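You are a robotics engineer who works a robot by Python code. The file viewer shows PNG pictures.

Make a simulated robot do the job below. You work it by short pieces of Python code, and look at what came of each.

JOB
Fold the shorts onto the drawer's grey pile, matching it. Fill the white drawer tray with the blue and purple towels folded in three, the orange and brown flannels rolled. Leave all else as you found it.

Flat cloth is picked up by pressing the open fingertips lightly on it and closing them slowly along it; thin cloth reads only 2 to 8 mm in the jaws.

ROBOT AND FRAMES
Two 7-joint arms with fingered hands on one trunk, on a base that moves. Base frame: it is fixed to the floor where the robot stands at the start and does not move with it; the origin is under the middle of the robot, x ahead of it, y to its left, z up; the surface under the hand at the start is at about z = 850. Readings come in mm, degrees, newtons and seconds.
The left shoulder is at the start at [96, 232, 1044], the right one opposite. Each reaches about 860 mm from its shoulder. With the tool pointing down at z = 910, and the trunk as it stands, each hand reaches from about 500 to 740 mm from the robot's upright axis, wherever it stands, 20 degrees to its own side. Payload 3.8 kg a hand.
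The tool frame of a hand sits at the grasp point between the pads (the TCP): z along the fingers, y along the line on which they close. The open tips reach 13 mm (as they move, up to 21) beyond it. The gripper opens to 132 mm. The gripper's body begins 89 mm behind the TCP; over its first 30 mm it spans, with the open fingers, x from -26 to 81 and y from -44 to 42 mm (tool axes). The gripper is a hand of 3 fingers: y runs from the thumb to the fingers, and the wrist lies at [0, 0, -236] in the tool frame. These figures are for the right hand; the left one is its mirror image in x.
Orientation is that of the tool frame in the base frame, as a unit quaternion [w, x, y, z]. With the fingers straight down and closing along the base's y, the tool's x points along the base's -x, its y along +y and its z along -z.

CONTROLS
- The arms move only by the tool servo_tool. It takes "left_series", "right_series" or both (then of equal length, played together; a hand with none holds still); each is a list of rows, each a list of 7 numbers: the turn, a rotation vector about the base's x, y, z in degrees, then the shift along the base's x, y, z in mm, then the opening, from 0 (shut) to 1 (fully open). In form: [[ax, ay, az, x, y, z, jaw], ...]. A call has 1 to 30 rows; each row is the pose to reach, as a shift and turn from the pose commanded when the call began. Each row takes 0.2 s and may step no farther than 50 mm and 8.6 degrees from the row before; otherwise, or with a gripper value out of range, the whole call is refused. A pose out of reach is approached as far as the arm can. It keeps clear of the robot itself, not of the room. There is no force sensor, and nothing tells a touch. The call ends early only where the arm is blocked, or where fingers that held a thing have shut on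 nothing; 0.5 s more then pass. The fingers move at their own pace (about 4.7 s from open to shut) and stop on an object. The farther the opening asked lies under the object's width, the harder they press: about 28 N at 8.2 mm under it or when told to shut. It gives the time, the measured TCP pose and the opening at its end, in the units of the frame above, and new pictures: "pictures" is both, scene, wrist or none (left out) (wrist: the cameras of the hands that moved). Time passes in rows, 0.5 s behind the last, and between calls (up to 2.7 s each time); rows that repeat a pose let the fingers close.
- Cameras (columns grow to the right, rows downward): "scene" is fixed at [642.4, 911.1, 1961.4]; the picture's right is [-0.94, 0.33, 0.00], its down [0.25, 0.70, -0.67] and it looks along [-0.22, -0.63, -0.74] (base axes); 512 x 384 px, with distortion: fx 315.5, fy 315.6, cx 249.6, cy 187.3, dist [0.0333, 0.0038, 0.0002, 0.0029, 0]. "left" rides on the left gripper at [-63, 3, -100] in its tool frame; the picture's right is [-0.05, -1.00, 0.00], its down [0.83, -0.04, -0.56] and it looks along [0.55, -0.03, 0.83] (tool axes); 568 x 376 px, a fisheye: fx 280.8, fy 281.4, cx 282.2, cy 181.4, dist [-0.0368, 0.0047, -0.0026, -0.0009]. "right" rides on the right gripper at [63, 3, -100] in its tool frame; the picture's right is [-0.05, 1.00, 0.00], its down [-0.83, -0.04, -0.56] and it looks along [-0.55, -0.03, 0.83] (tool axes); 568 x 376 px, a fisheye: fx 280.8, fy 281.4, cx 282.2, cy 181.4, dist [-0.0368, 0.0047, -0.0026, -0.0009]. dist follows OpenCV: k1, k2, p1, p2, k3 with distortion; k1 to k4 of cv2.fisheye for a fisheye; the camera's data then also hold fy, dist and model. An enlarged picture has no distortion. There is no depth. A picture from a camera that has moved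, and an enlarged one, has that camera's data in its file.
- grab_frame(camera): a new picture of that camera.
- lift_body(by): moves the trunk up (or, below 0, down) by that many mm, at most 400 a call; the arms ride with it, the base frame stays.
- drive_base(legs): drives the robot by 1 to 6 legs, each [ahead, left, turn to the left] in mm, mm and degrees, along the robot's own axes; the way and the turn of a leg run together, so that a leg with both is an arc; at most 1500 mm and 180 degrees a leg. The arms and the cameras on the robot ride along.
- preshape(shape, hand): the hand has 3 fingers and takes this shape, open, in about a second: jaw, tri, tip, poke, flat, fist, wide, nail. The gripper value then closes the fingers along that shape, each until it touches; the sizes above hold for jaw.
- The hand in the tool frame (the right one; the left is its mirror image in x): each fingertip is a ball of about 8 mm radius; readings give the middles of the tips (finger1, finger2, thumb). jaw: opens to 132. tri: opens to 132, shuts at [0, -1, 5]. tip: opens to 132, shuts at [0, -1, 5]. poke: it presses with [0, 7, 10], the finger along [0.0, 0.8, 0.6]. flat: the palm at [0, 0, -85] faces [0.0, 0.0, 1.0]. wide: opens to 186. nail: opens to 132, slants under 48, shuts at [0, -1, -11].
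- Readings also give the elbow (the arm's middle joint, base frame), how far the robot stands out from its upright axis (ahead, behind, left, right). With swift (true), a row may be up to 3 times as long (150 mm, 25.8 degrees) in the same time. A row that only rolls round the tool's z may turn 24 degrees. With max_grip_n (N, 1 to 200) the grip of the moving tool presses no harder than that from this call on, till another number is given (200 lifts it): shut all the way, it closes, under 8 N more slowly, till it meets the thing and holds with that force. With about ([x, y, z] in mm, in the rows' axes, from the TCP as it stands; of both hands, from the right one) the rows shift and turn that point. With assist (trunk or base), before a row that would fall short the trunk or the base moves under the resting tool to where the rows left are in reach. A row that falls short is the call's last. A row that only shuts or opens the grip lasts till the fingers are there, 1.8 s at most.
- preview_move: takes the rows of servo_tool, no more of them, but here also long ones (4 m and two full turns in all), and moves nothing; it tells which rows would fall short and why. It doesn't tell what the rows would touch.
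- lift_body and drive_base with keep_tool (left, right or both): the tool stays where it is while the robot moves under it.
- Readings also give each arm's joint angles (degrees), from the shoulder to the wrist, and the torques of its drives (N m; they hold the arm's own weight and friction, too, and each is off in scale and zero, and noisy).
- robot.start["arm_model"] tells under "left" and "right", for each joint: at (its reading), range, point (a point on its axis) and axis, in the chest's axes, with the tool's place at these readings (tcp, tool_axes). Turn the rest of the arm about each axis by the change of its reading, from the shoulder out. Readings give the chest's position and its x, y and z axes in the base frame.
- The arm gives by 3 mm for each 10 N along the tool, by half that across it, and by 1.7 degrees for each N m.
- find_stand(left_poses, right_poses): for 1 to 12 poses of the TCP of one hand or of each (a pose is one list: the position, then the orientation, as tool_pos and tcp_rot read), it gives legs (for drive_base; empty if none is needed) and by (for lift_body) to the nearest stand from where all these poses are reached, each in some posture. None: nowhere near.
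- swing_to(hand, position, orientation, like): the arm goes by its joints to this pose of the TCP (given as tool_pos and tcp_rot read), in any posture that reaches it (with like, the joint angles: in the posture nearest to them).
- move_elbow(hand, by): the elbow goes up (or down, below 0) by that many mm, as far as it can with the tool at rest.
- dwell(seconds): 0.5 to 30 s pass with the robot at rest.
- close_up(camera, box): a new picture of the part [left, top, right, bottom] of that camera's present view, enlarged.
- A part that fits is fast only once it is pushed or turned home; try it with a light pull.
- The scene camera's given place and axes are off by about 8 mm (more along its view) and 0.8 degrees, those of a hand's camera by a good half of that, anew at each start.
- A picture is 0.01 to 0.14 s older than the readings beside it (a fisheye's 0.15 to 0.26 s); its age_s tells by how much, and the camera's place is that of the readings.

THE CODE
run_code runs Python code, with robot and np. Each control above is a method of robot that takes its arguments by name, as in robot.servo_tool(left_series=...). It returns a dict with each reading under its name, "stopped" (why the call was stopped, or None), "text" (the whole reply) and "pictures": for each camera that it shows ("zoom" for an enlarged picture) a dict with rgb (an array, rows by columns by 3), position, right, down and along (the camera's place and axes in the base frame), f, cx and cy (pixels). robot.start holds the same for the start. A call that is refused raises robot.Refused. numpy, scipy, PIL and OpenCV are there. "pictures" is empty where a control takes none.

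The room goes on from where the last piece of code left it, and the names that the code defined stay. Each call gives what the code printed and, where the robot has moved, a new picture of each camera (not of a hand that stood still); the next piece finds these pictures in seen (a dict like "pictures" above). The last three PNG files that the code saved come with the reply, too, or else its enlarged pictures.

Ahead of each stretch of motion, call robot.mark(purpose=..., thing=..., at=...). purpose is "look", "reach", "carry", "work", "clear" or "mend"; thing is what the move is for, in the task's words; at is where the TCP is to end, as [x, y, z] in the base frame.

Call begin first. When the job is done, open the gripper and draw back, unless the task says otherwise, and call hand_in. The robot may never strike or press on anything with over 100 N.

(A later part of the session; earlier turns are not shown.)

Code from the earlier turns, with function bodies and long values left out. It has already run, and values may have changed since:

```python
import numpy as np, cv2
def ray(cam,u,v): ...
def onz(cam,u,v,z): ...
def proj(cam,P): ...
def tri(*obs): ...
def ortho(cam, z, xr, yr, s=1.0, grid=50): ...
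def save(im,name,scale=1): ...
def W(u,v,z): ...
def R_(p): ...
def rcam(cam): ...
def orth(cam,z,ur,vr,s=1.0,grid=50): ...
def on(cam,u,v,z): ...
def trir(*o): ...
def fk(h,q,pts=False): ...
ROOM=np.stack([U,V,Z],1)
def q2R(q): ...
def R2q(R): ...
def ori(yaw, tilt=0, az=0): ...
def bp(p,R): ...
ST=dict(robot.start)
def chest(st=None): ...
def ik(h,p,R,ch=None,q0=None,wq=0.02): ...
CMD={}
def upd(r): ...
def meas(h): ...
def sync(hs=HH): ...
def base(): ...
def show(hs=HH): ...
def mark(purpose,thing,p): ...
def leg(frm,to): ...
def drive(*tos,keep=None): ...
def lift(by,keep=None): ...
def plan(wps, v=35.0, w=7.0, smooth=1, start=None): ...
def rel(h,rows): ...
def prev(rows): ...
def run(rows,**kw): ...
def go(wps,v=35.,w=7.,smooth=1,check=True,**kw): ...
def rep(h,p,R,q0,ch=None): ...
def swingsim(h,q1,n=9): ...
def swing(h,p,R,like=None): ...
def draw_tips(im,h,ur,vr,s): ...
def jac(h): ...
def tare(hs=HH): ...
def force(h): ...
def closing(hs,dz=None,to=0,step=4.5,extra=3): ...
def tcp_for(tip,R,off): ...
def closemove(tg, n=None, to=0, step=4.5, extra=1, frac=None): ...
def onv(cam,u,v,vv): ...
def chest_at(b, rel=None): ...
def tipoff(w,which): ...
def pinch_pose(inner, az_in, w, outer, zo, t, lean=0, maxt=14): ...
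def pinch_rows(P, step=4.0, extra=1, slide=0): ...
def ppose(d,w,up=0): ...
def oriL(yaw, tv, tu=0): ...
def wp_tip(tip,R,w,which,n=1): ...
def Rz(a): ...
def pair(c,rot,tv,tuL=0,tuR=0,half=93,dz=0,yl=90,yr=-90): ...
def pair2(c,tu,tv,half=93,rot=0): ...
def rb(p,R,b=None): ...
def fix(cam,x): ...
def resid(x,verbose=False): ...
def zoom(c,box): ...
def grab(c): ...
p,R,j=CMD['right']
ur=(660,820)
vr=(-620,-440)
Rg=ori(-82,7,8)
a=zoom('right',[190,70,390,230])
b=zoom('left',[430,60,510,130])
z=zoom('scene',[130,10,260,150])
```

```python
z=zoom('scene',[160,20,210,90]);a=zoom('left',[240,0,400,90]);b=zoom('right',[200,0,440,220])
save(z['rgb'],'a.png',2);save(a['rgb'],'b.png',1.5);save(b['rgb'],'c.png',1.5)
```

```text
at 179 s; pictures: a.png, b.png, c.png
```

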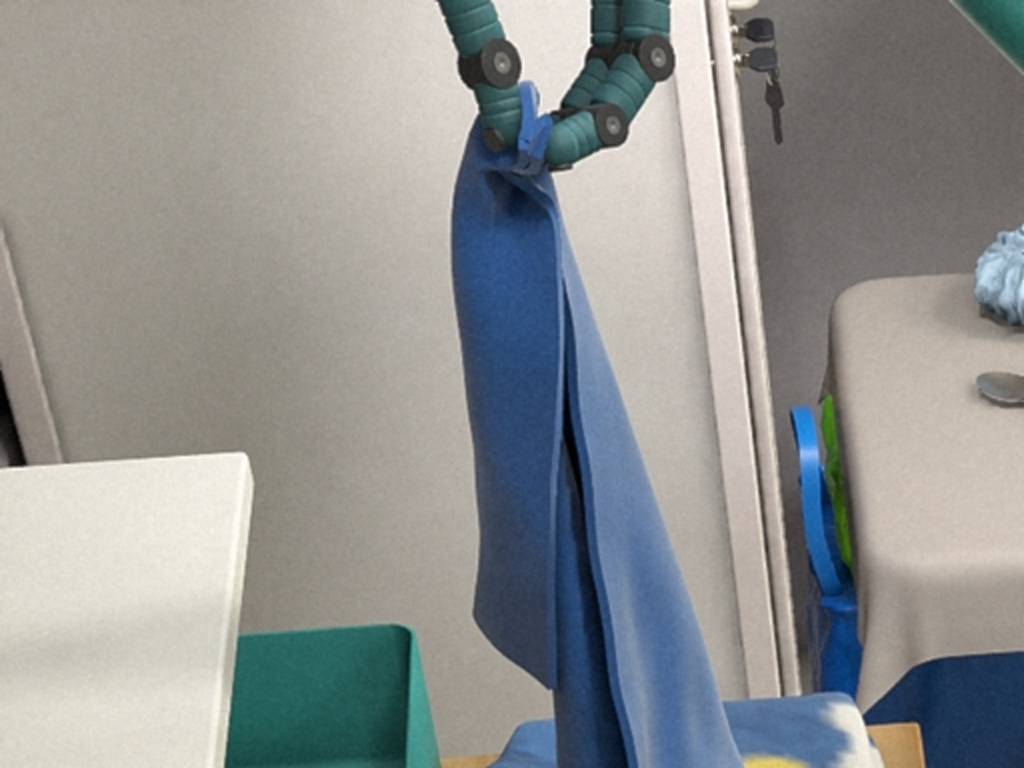

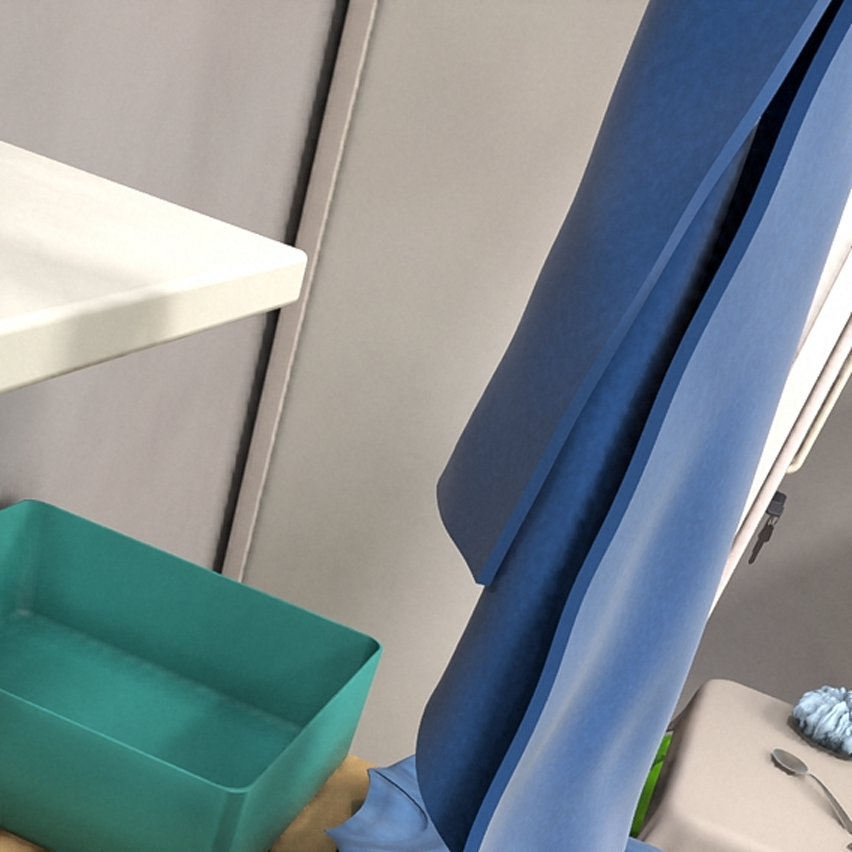

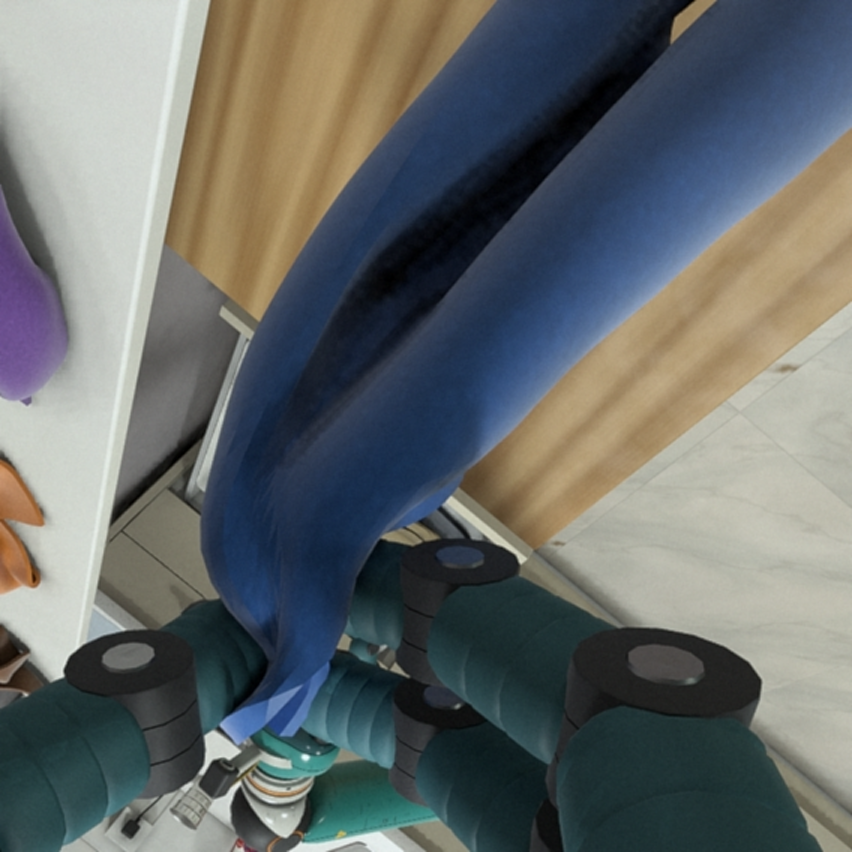

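```python
print('D',trir((z,553/2,690/2),(a,485/1.5,584/1.5)))
print('fold bottom',trir((z,474/2,613/2),(a,437/1.5,492/1.5)))
def epi(c1,p1,c2,poly):
    # best match of pixel p1 in c1 along a polyline in c2
    poly=np.array(poly,float);best=None
    for i in range(len(poly)-1):
        for f in np.linspace(0,1,30):
            q=poly[i]*(1-f)+poly[i+1]*f;p,r=trir((c1,*p1),(c2,*q))
            if best is None or r.sum()<best[1]: best=(p,r.sum())
    return best
for p in [(600,390),(700,210)]: print('edge',epi(a,np.array(p)/1.5,z,np.array([(553,690),(553,500),(560,350),(558,200)])/2))
for p in [(560,660),(650,440),(740,240)]: print('other edge',epi(a,np.array(p)/1.5,z,np.array([(632,768),(598,560),(578,400),(565,260)])/2))
z2=zoom('scene',[150,20,250,150]);save(z2['rgb'],'a.png',2)
aw=zoom('left',[200,0,480,200]);save(aw['rgb'],'b.png',1.5)
```

```text
D (array([ 546.4, -431.9, 1147.8]), array([3.1, 3.1]))
fold bottom (array([ 581.6, -514.2, 1142.8]), array([2.8, 2.8]))
edge (array([ 542.1, -542.1, 1183.2]), np.float64(0.2))
edge (array([ 533.3, -508.3, 1237.2]), np.float64(0.2))
other edge (array([ 513.4, -301. , 1183.3]), np.float64(3.0))
other edge (array([ 511.2, -205.9, 1239.5]), np.float64(0.0))
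other edge (array([ 510.8, -191.3, 1257.1]), np.float64(0.0))
at 182 s; pictures: a.png, b.png
```

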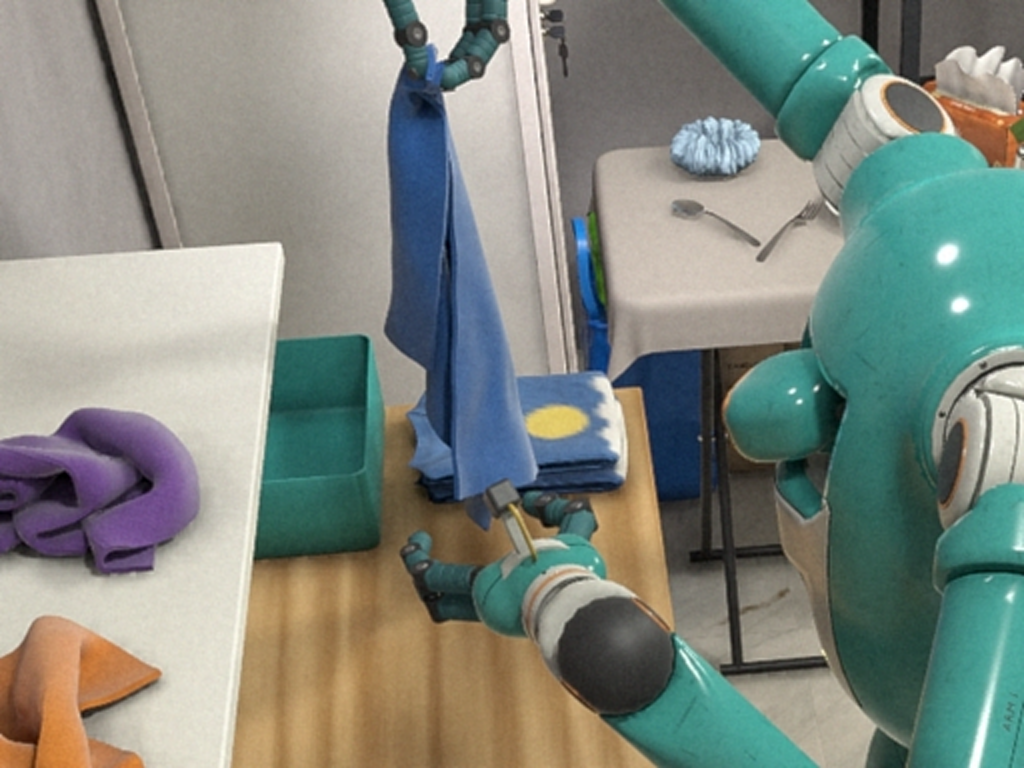

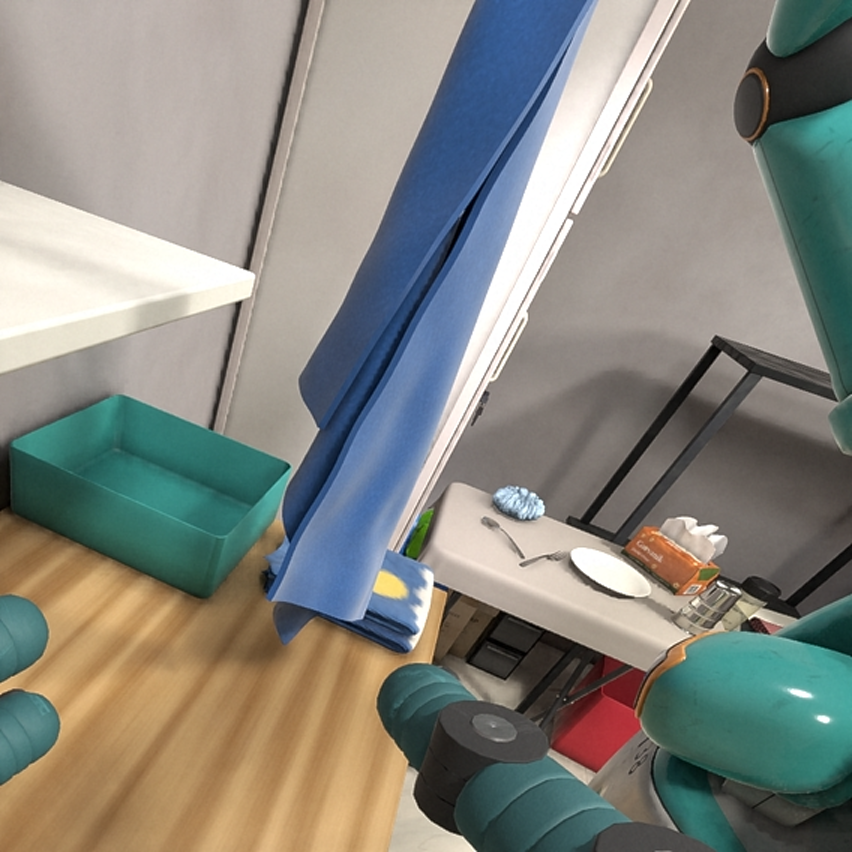

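```python
print('D',trir((z2,426/2,370/2),(aw,319/1.5,428/1.5)))
print('fold',trir((z2,386/2,330/2),(aw,300/1.5,380/1.5)))
print('B',trir((z2,456/2,499/2),(aw,273/1.5,599/1.5)))
print('C',trir((z2,487/2,529/2),(aw,283/1.5,643/1.5)))
z=zoom('scene',[170,55,215,95]);a=zoom('left',[270,0,370,70]);b=zoom('right',[280,0,480,100])
save(np.hstack([cv2.resize(z['rgb'],(757,568)),a['rgb']]),'a.png');save(b['rgb'],'b.png',1.3)
```

```text
D (array([ 562.3, -442.4, 1143.2]), array([3., 3.]))
fold (array([ 594.8, -506. , 1146.9]), array([2.6, 2.6]))
B (array([ 569.9, -645.4,  884.5]), array([2.1, 2.1]))
C (array([ 529.7, -419.1, 1000.5]), array([3.9, 3.9]))
at 185 s; pictures: a.png, b.png
```

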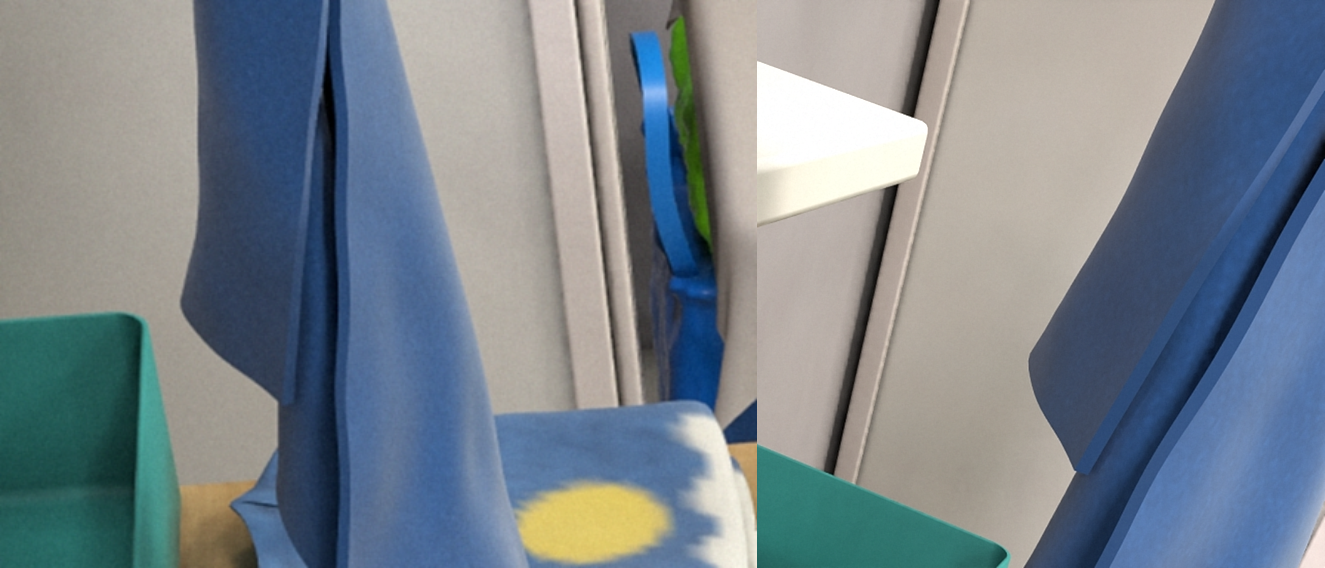

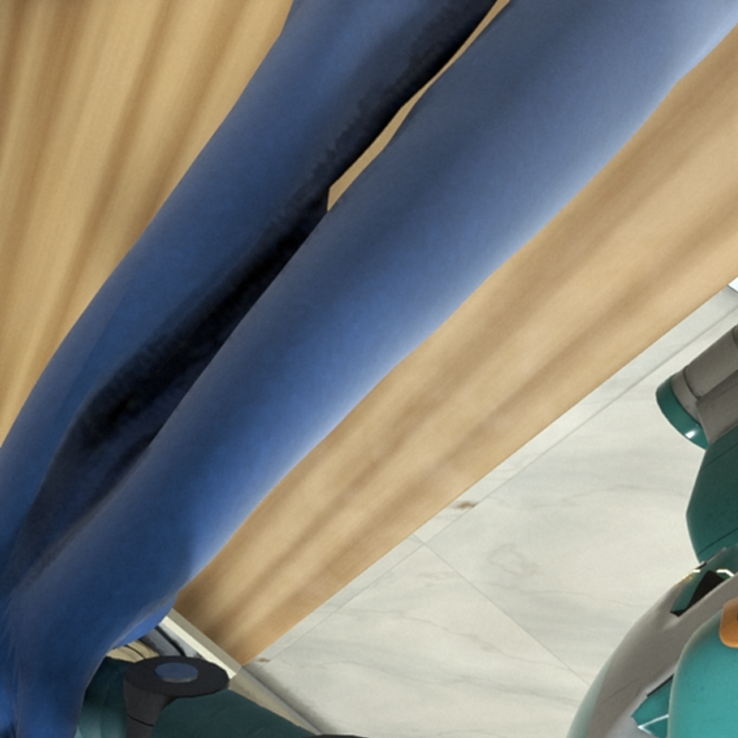

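```python
def Rdir(z,y):
    z=np.array(z,float);z/=np.linalg.norm(z);y=np.array(y,float);y=y-z*(y@z);y/=np.linalg.norm(y);return np.stack([np.cross(y,z),y,z],1)
Rl=Rdir((0.26,-0.96,-0.05),(1,0,0))
mark('reach','blue towel',(566,-460,1166))
r=go({'left':[((543,-372,1168),Rl,42)]},v=25);show()
def tipsov(c,h,im,k):
    p=np.array(ST[h+'_tool_pos']);R=q2R(ST[h+'_tcp_rot'])
    for t in ST[h+'_fingertips']:
        uv=proj(c,p+R@np.array(t))[0]*k;cv2.circle(im,(int(uv[0]),int(uv[1])),4,(255,0,0),-1)
    return im
a_prev=a
upd(robot.dwell(seconds=1.5))
z=zoom('scene',[165,55,215,100]);a=zoom('left',[170,0,400,200])
save(z['rgb'],'a.png',2);save(a['rgb'],'b.png',1.5)
```

```text
9 rows: every row is in reach
left tcp [ 543.9 -372.4 1167.7] cmd [ 543. -372. 1168.] z [ 0.26 -0.96 -0.05] y [0.97 0.26 0.01] w 42.0 elbow [322.    7.8 976.9] 
   q [38.4, 36.9, -7.7, 123.3, -87.9, 53.0, -111.7] tq [13.22, 6.33, 4.38, 3.06, 0.37, -0.95, 0.0] 
   tips [[-11.6, 28.6, 5.2], [12.2, 28.2, 5.5], [-0.1, -29.8, 3.4]]
right tcp [ 522.3 -450.5 1383.5] cmd [ 520. -450. 1385.] z [ 0.33  0.58 -0.75] y [-0.76 -0.31 -0.58] w 5.8 elbow [ 351.2 -809.  1382. ] 
   q [122.9, 66.2, -55.8, 94.2, -59.2, 82.0, 40.7] tq [14.21, 1.16, 4.15, -3.08, -0.12, -1.1, -0.06] 
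   tips [[12.3, 10.0, 4.8], [-11.8, 11.0, 5.3], [-0.2, -7.9, 1.7]]
base [ 117.9 -402.     0. ] chest [ 102. -399. 1183.] trunk [-480.0, 1.0] out [480.0, 280.0, 480.0, 480.0] t 187.1
at 189 s; pictures: scene, left, a.png, b.png
```

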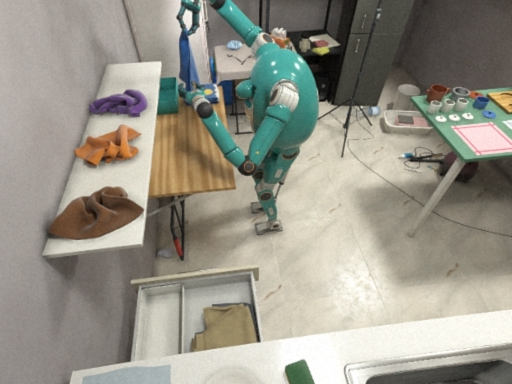

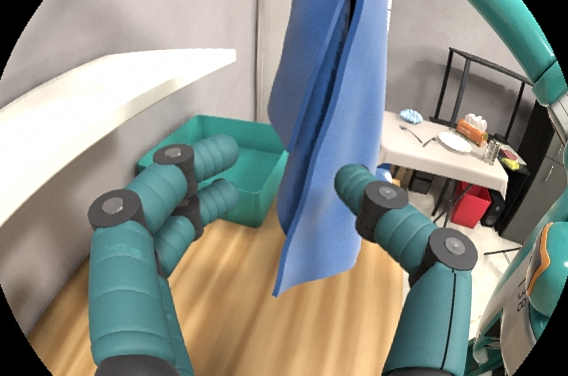

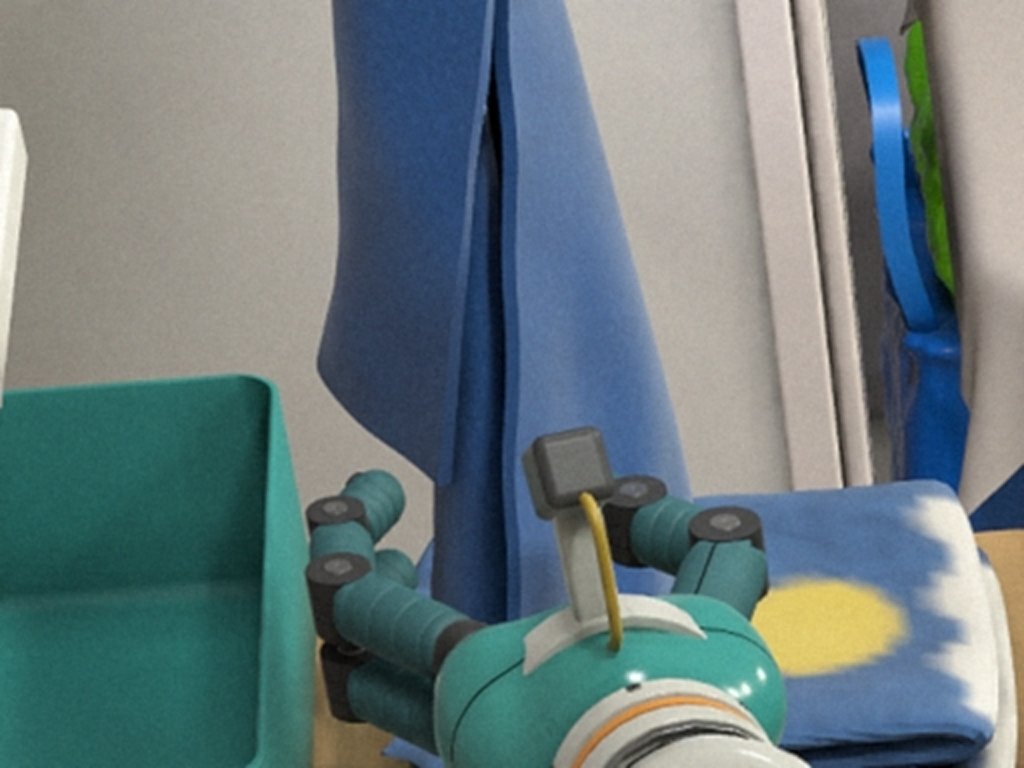

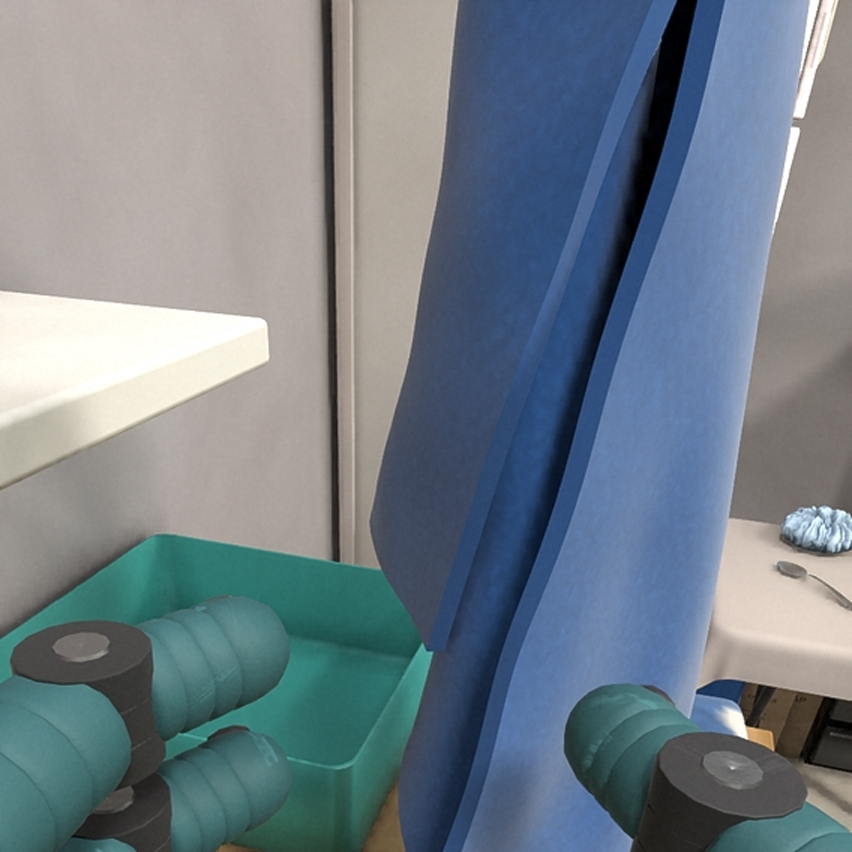

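```python
print('D',trir((a_prev,325,471),(a,436/1.5,651/1.5)),trir((a_prev,325,471),(a,436/1.5,651/1.5),(z,444/2,485/2)))
print('fold',trir((a_prev,272,358),(a,370/1.5,525/1.5),(z,318/2,362/2)))
Ln=grab('left')
print('B',trir((Ln,275,296),(aw,273/1.5,599/1.5)))
print('long edge',epi(a,np.array((497,680))/1.5,a_prev,np.array([(345,568),(388,490),(440,400),(520,250)])))
print('short edge',epi(a,np.array((500,440))/1.5,a_prev,np.array([(325,471),(390,350),(470,220),(560,80)])))
```

```text
D (array([ 555.2, -436.9, 1146.4]), array([0.7, 0.7])) (array([ 558.7, -443.3, 1142.1]), array([3. , 2.8, 5.3]))
fold (array([ 595.1, -508.3, 1145.4]), array([3.3, 2.6, 3.2]))
B (array([ 543.3, -382.5, 1057.1]), array([2.1, 2.1]))
long edge (array([ 546.9, -501.6, 1100.1]), np.float64(0.4))
short edge (array([ 560.5, -536.9, 1165.5]), np.float64(0.2))
at 189 s; pictures: none, as the robot has not moved
```

```python
def edge_at(z0,c1,poly1,c2,poly2):
    # intersection of two image polylines cast on the plane z=z0
    A=np.array([ROOM.T@onz(c1,u,v,z0) for u,v in poly1])[:,:2];B=np.array([ROOM.T@onz(c2,u,v,z0) for u,v in poly2])[:,:2]
    for i in range(len(A)-1):
        for j in range(len(B)-1):
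            M=np.stack([A[i+1]-A[i],B[j]-B[j+1]],1);s=np.linalg.solve(M,B[j]-A[i])
            if -0.3<=s[0]<=1.3 and -0.3<=s[1]<=1.3: return (A[i]+s[0]*(A[i+1]-A[i])).round(1)
se=np.array([(436,651),(462,560),(500,440),(560,290)])/1.5;le=np.array([(455,852),(497,680),(540,570),(590,400)])/1.5
ses=np.array([(444,485),(452,350),(462,240),(485,100)])/2;les=np.array([(514,620),(510,450),(510,300),(503,130)])/2
for z0 in (1150,1166,1185): print(z0,edge_at(z0,a,se,z,ses),edge_at(z0,a,le,z,les))
print('cam',R_(a['position']))
for z0 in (1166,): print([on(a,u,v,z0) for u,v in se],[on(a,u,v,z0) for u,v in le])
b=zoom('right',[0,0,568,376]);save(b['rgb'],'a.png',1.5)
```

```text
1150 [ 559.3 -487.7] [ 541.2 -629.2]
1166 [ 556.  -488.4] None
1185 [ 551.7 -482.8] None
cam [ 521.2 -280.5 1242.1]
[array([ 547.6, -404.7, 1166. ]), array([ 551.9, -444.8, 1166. ]), array([ 560.4, -535.4, 1166. ]), array([ 583.2, -860. , 1166. ])] [array([ 532.5, -355.8, 1166. ]), array([ 535.1, -399. , 1166. ]), array([ 534.6, -446.3, 1166. ]), array([ 538.5, -597.9, 1166. ])]
at 189 s; pictures: a.png
```

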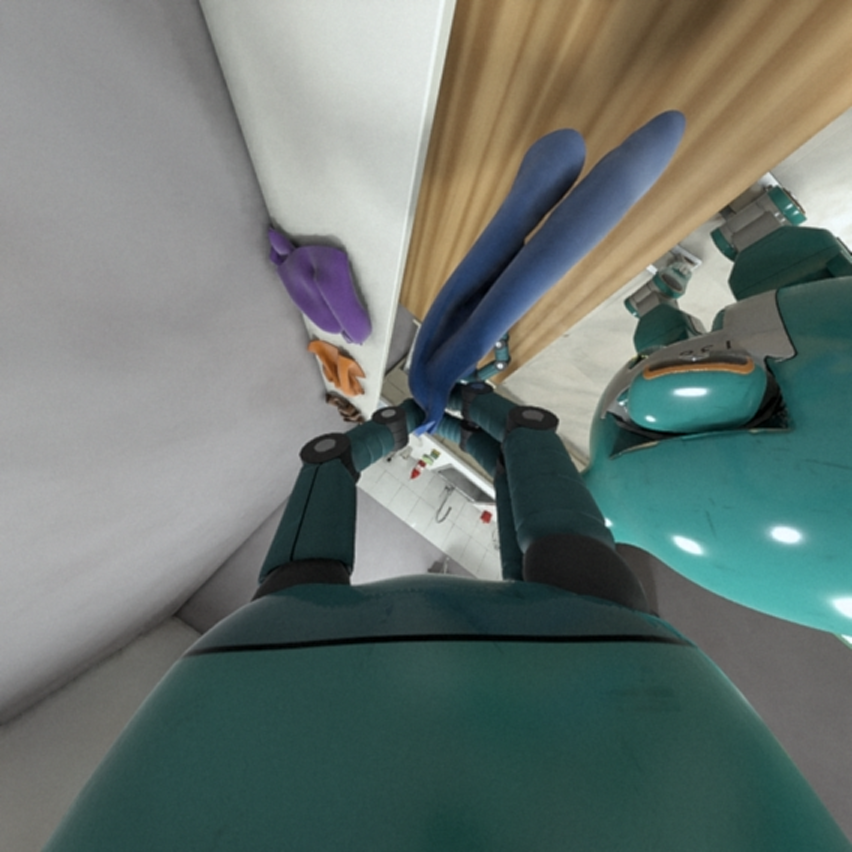

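```python
Rl=Rdir((-0.05,-1,-0.03),(1,0,0))
w={'left':[wp_tip((549,-385,1166),Rl,34,'thumb',3),wp_tip((547,-417,1166),Rl,34,'thumb',3),wp_tip((538,-427,1166),Rl,34,'thumb',2),wp_tip((540,-457,1166),Rl,34,'thumb',3)]}
r=go(w,v=15,smooth=0);show(['left'])
z=zoom('scene',[165,55,215,100]);a=zoom('left',[170,0,400,230])
save(z['rgb'],'a.png',2);save(a['rgb'],'b.png',1.5)
```

```text
11 rows: every row is in reach
left tcp [ 567.8 -454.3 1165.7] cmd [ 566.2 -454.3 1166.1] z [-0.05 -1.   -0.03] y [ 1.   -0.05 -0.  ] w 33.0 elbow [387.8 -70.3 998.2] 
   q [52.3, 25.5, -15.6, 99.9, -73.4, 62.0, -131.7] tq [17.37, 3.75, 3.4, 4.26, 0.61, -0.84, -0.14] 
   tips [[-11.9, 24.9, 4.8], [12.1, 24.8, 4.5], [-0.2, -25.3, 3.6]]
base [ 117.9 -401.9    0. ] chest [ 102. -399. 1183.] trunk [-480.0, 1.0] out [510.0, 280.0, 400.0, 480.0] t 191.2
at 191 s; pictures: scene, left, a.png, b.png
```

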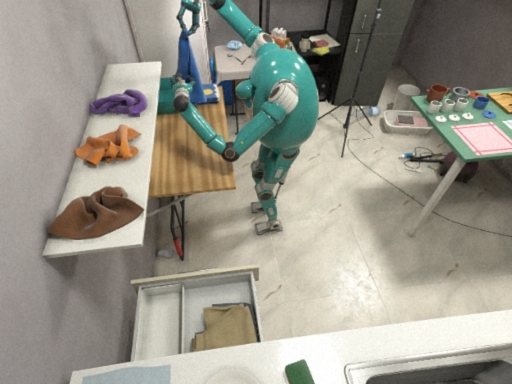

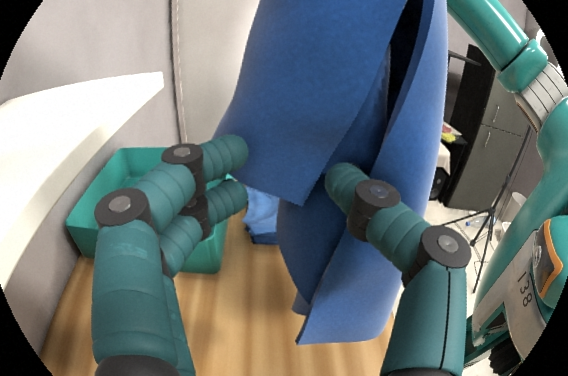

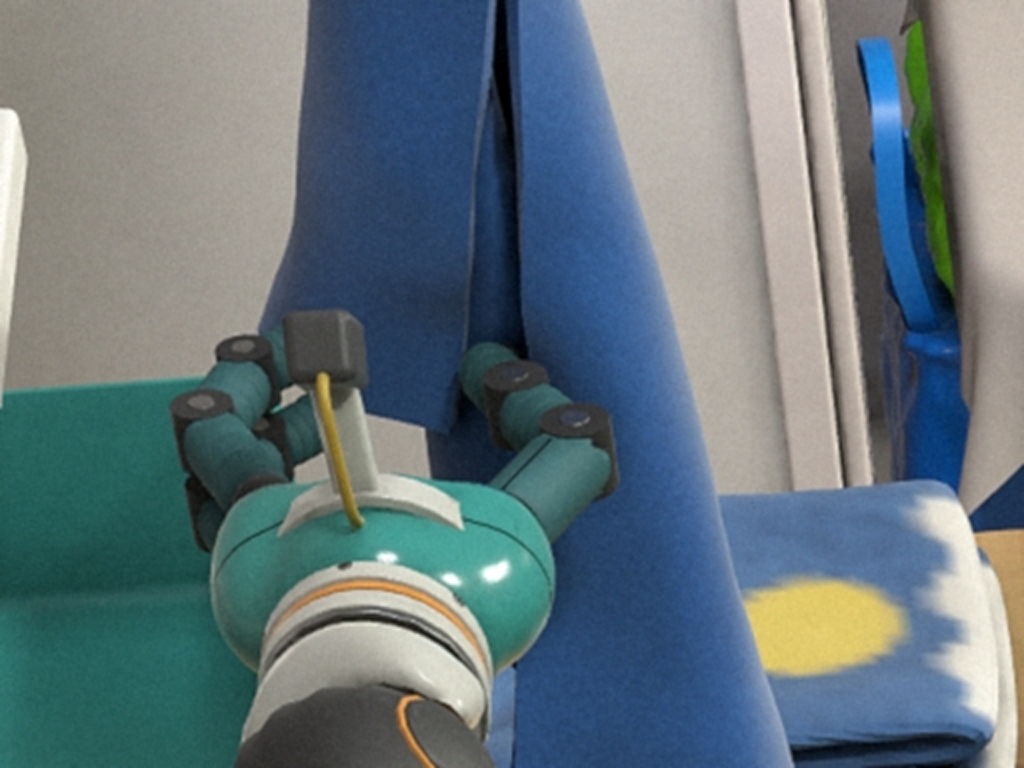

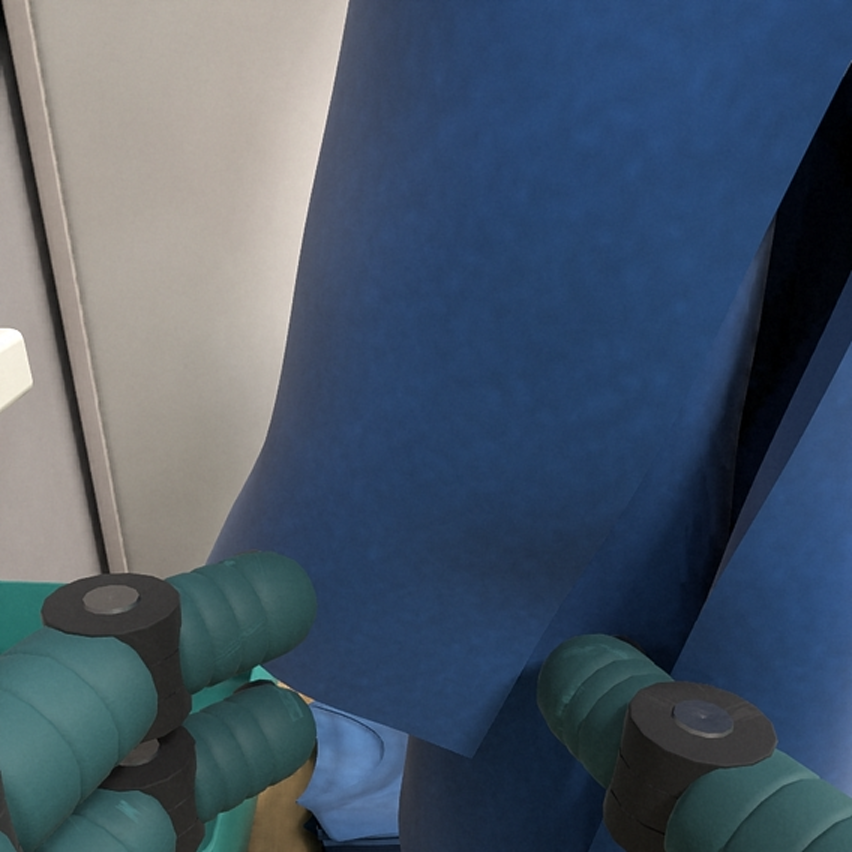

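```python
for zz in (1143,1148): print(on(a,471/1.5,757/1.5,zz),on(a,265/1.5,672/1.5,zz),'| scene',on(z,445/2,432/2,zz),on(z,365/2,414/2,zz))
print(trir((a,471/1.5,757/1.5),(z,445/2,432/2)))
print('edge',[on(a,u/1.5,v/1.5,1166) for u,v in [(471,757),(530,650),(600,540)]])
p,R=meas('left');print([(p+R@np.array(t)).round() for t in ST['left_fingertips']])
print('scene offset on thumb',proj(z,ROOM@(p+R@np.array(ST['left_fingertips'][2])))*2)
```

```text
[ 554.2 -470.1 1143. ] [ 594.1 -495.2 1143. ] | scene [ 562.3 -465.9 1143. ] [ 585.  -479.5 1143. ]
[ 555.3 -464.3 1148. ] [ 593.1 -488.1 1148. ] | scene [ 561.7 -456.9 1148. ] [ 584.3 -470.3 1148. ]
(array([ 558.9, -457.4, 1150.6]), array([3.7, 3.7]))
edge [array([ 559.3, -443.5, 1166. ]), array([ 546.6, -471.1, 1166. ]), array([ 524.4, -514.8, 1166. ])]
[array([ 592., -461., 1177.]), array([ 592., -460., 1153.]), array([ 542., -457., 1166.])]
scene offset on thumb [[504.05259173 370.15236313]]
at 191 s; pictures: none, as the robot has not moved
```

```python
Rl=Rdir((0.12,-1,-0.0),(1,0,0))
w={'left':[wp_tip((542,-461,1168),Rl,46,'thumb',3),wp_tip((545,-487,1170),Rl,46,'thumb',3)]}
r=go(w,v=15,smooth=0);show(['left'])
z=zoom('scene',[165,55,215,100]);a=zoom('left',[170,0,400,230])
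save(z['rgb'],'a.png',2);save(a['rgb'],'b.png',1.5)
```

```text
6 rows: every row is in reach
left tcp [ 578.  -478.8 1169.5] cmd [ 576.3 -479.2 1170. ] z [ 0.12 -0.99 -0.  ] y [ 0.99  0.12 -0.  ] w 44.8 elbow [382.6 -74.1 990.1] 
   q [51.1, 24.7, -19.3, 106.0, -86.2, 50.6, -121.6] tq [17.82, 2.84, 3.89, 4.01, 0.53, -0.91, -0.09] 
   tips [[-12.0, 29.6, 4.8], [11.5, 31.1, 5.6], [0.6, -32.1, 3.8]]
base [ 117.9 -401.9    0. ] chest [ 102. -399. 1183.] trunk [-480.0, 1.0] out [520.0, 280.0, 400.0, 480.0] t 194.3
at 194 s; pictures: scene, left, a.png, b.png
```

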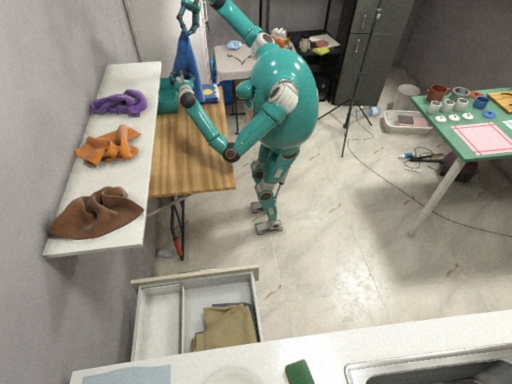

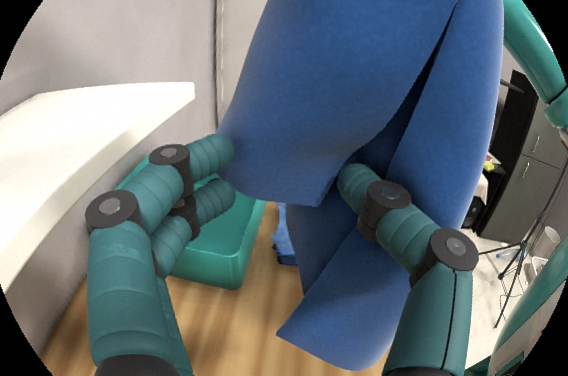

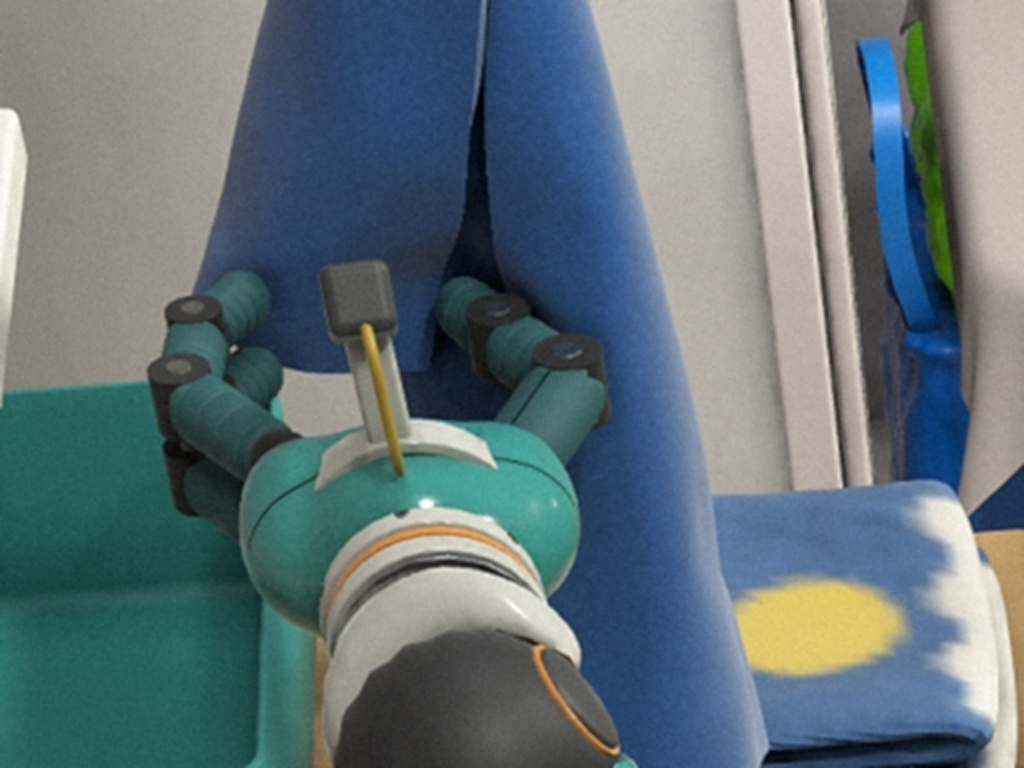

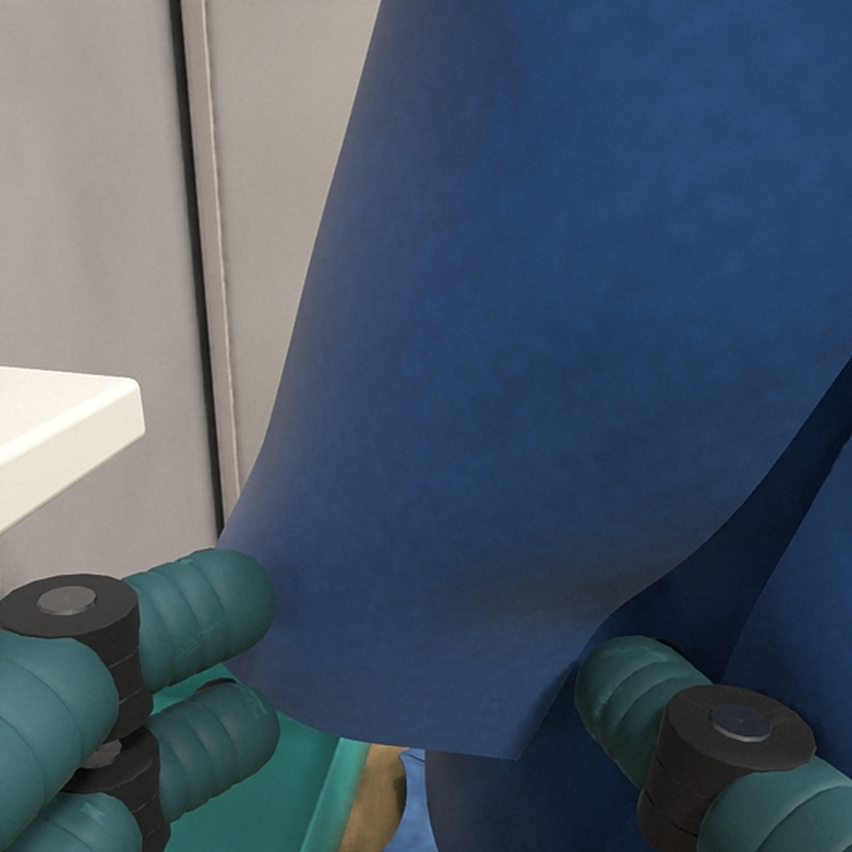

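```python
Rl2=Rdir((-0.1,-1,-0.0),(1,0,0))
w={'left':[wp_tip((531,-487,1172),Rl2,56,'thumb',3),wp_tip((529,-497,1174),Rl2,56,'thumb',3),(None,None,None,2)]}
r=go(w,v=15,smooth=0);show(['left'])
z=zoom('scene',[165,55,215,100]);a=zoom('left',[170,0,400,230])
save(z['rgb'],'a.png',2);save(a['rgb'],'b.png',1.5)
```

```text
8 rows: every row is in reach
left tcp [ 567.2 -495.7 1173.3] cmd [ 566.2 -496.7 1174. ] z [-0.09 -1.   -0.  ] y [ 1.   -0.09 -0.  ] w 54.8 elbow [ 400.8 -101.3 1004.1] 
   q [55.9, 20.8, -18.6, 95.5, -73.3, 60.3, -133.6] tq [17.6, 4.24, 3.86, 4.42, 0.65, -0.77, 0.02] 
   tips [[-12.4, 36.4, 4.5], [11.9, 34.6, 4.8], [0.1, -35.5, 3.3]]
base [ 117.9 -401.9    0. ] chest [ 102. -399. 1183.] trunk [-480.0, 1.0] out [520.0, 280.0, 370.0, 480.0] t 198.4
at 198 s; pictures: scene, left, a.png, b.png
```

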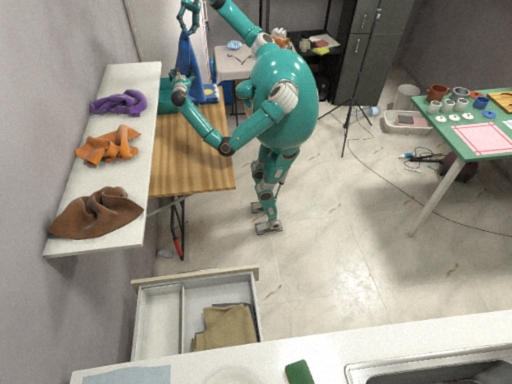

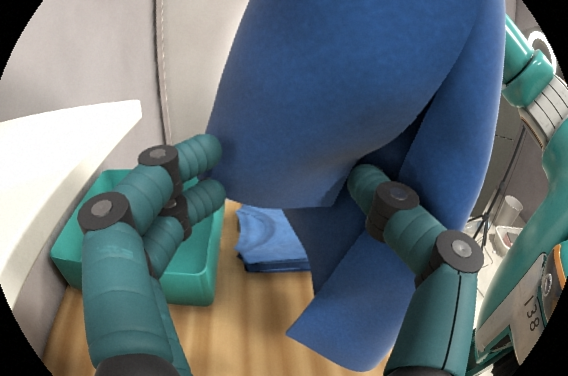

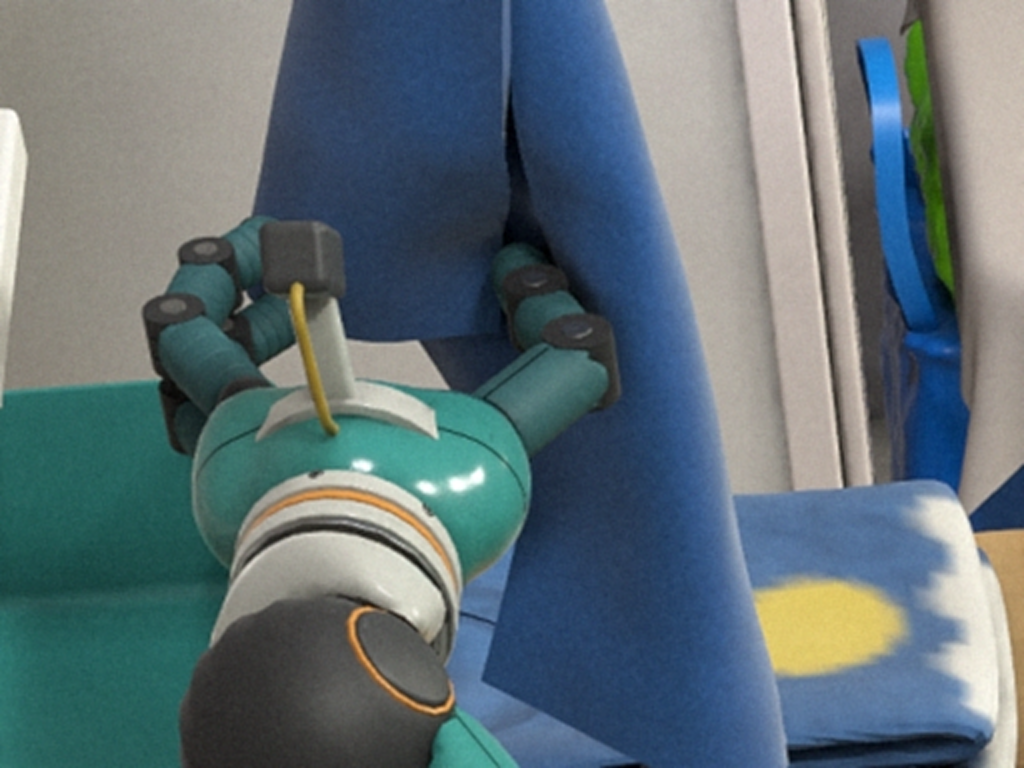

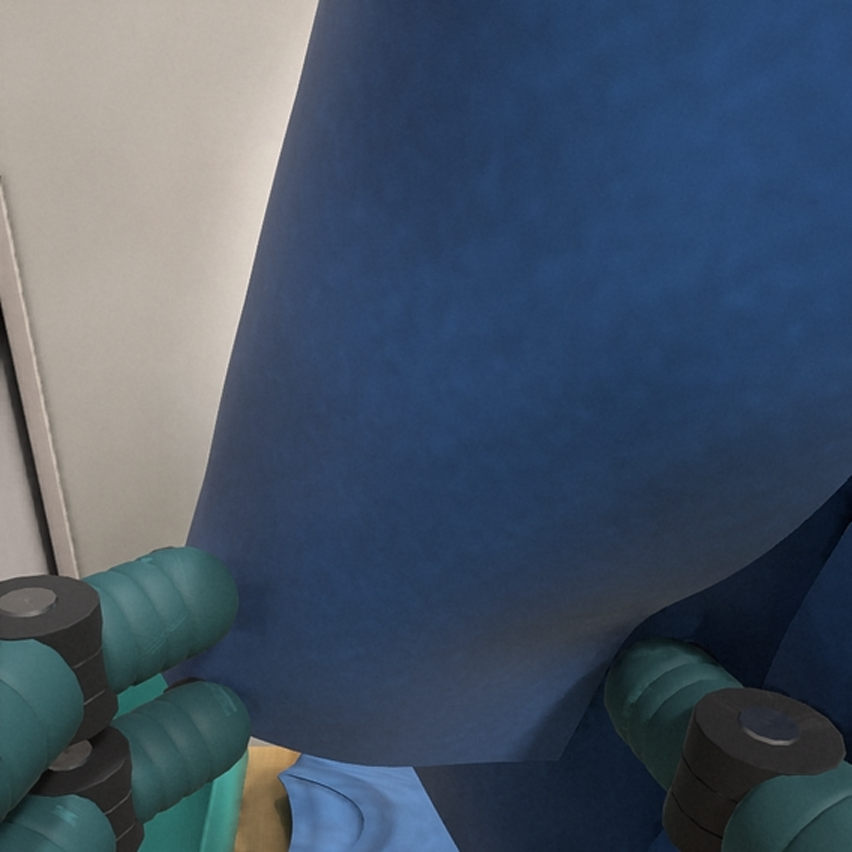

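```python
mark('mend','blue towel',(560,-300,1085))
Rl=Rdir((-0.1,-1,-0.1),(1,0,0))
r=go({'left':[((575,-400,1170),Rl,50),((560,-300,1090),None,44)]},v=25)
upd(robot.dwell(seconds=3));show(['left'])
z=zoom('scene',[160,50,230,125]);a=zoom('left',[150,0,420,230])
save(z['rgb'],'a.png',2);save(a['rgb'],'b.png',1.5)
```

```text
10 rows: every row is in reach
left tcp [ 561.2 -298.9 1089.4] cmd [ 560. -300. 1090.] z [-0.1  -0.99 -0.1 ] y [ 1.   -0.1  -0.01] w 44.2 elbow [325.6   5.6 979.1] 
   q [39.0, 36.2, -4.2, 94.7, -59.9, 81.0, -146.9] tq [15.65, 8.9, 3.44, 4.55, 0.84, -0.64, -0.08] 
   tips [[-12.5, 30.0, 5.0], [11.8, 30.2, 5.3], [0.0, -30.5, 3.8]]
base [ 117.9 -401.9    0. ] chest [ 101. -399. 1183.] trunk [-480.0, 1.0] out [520.0, 280.0, 480.0, 480.0] t 204.1
at 204 s; pictures: scene, left, a.png, b.png
```

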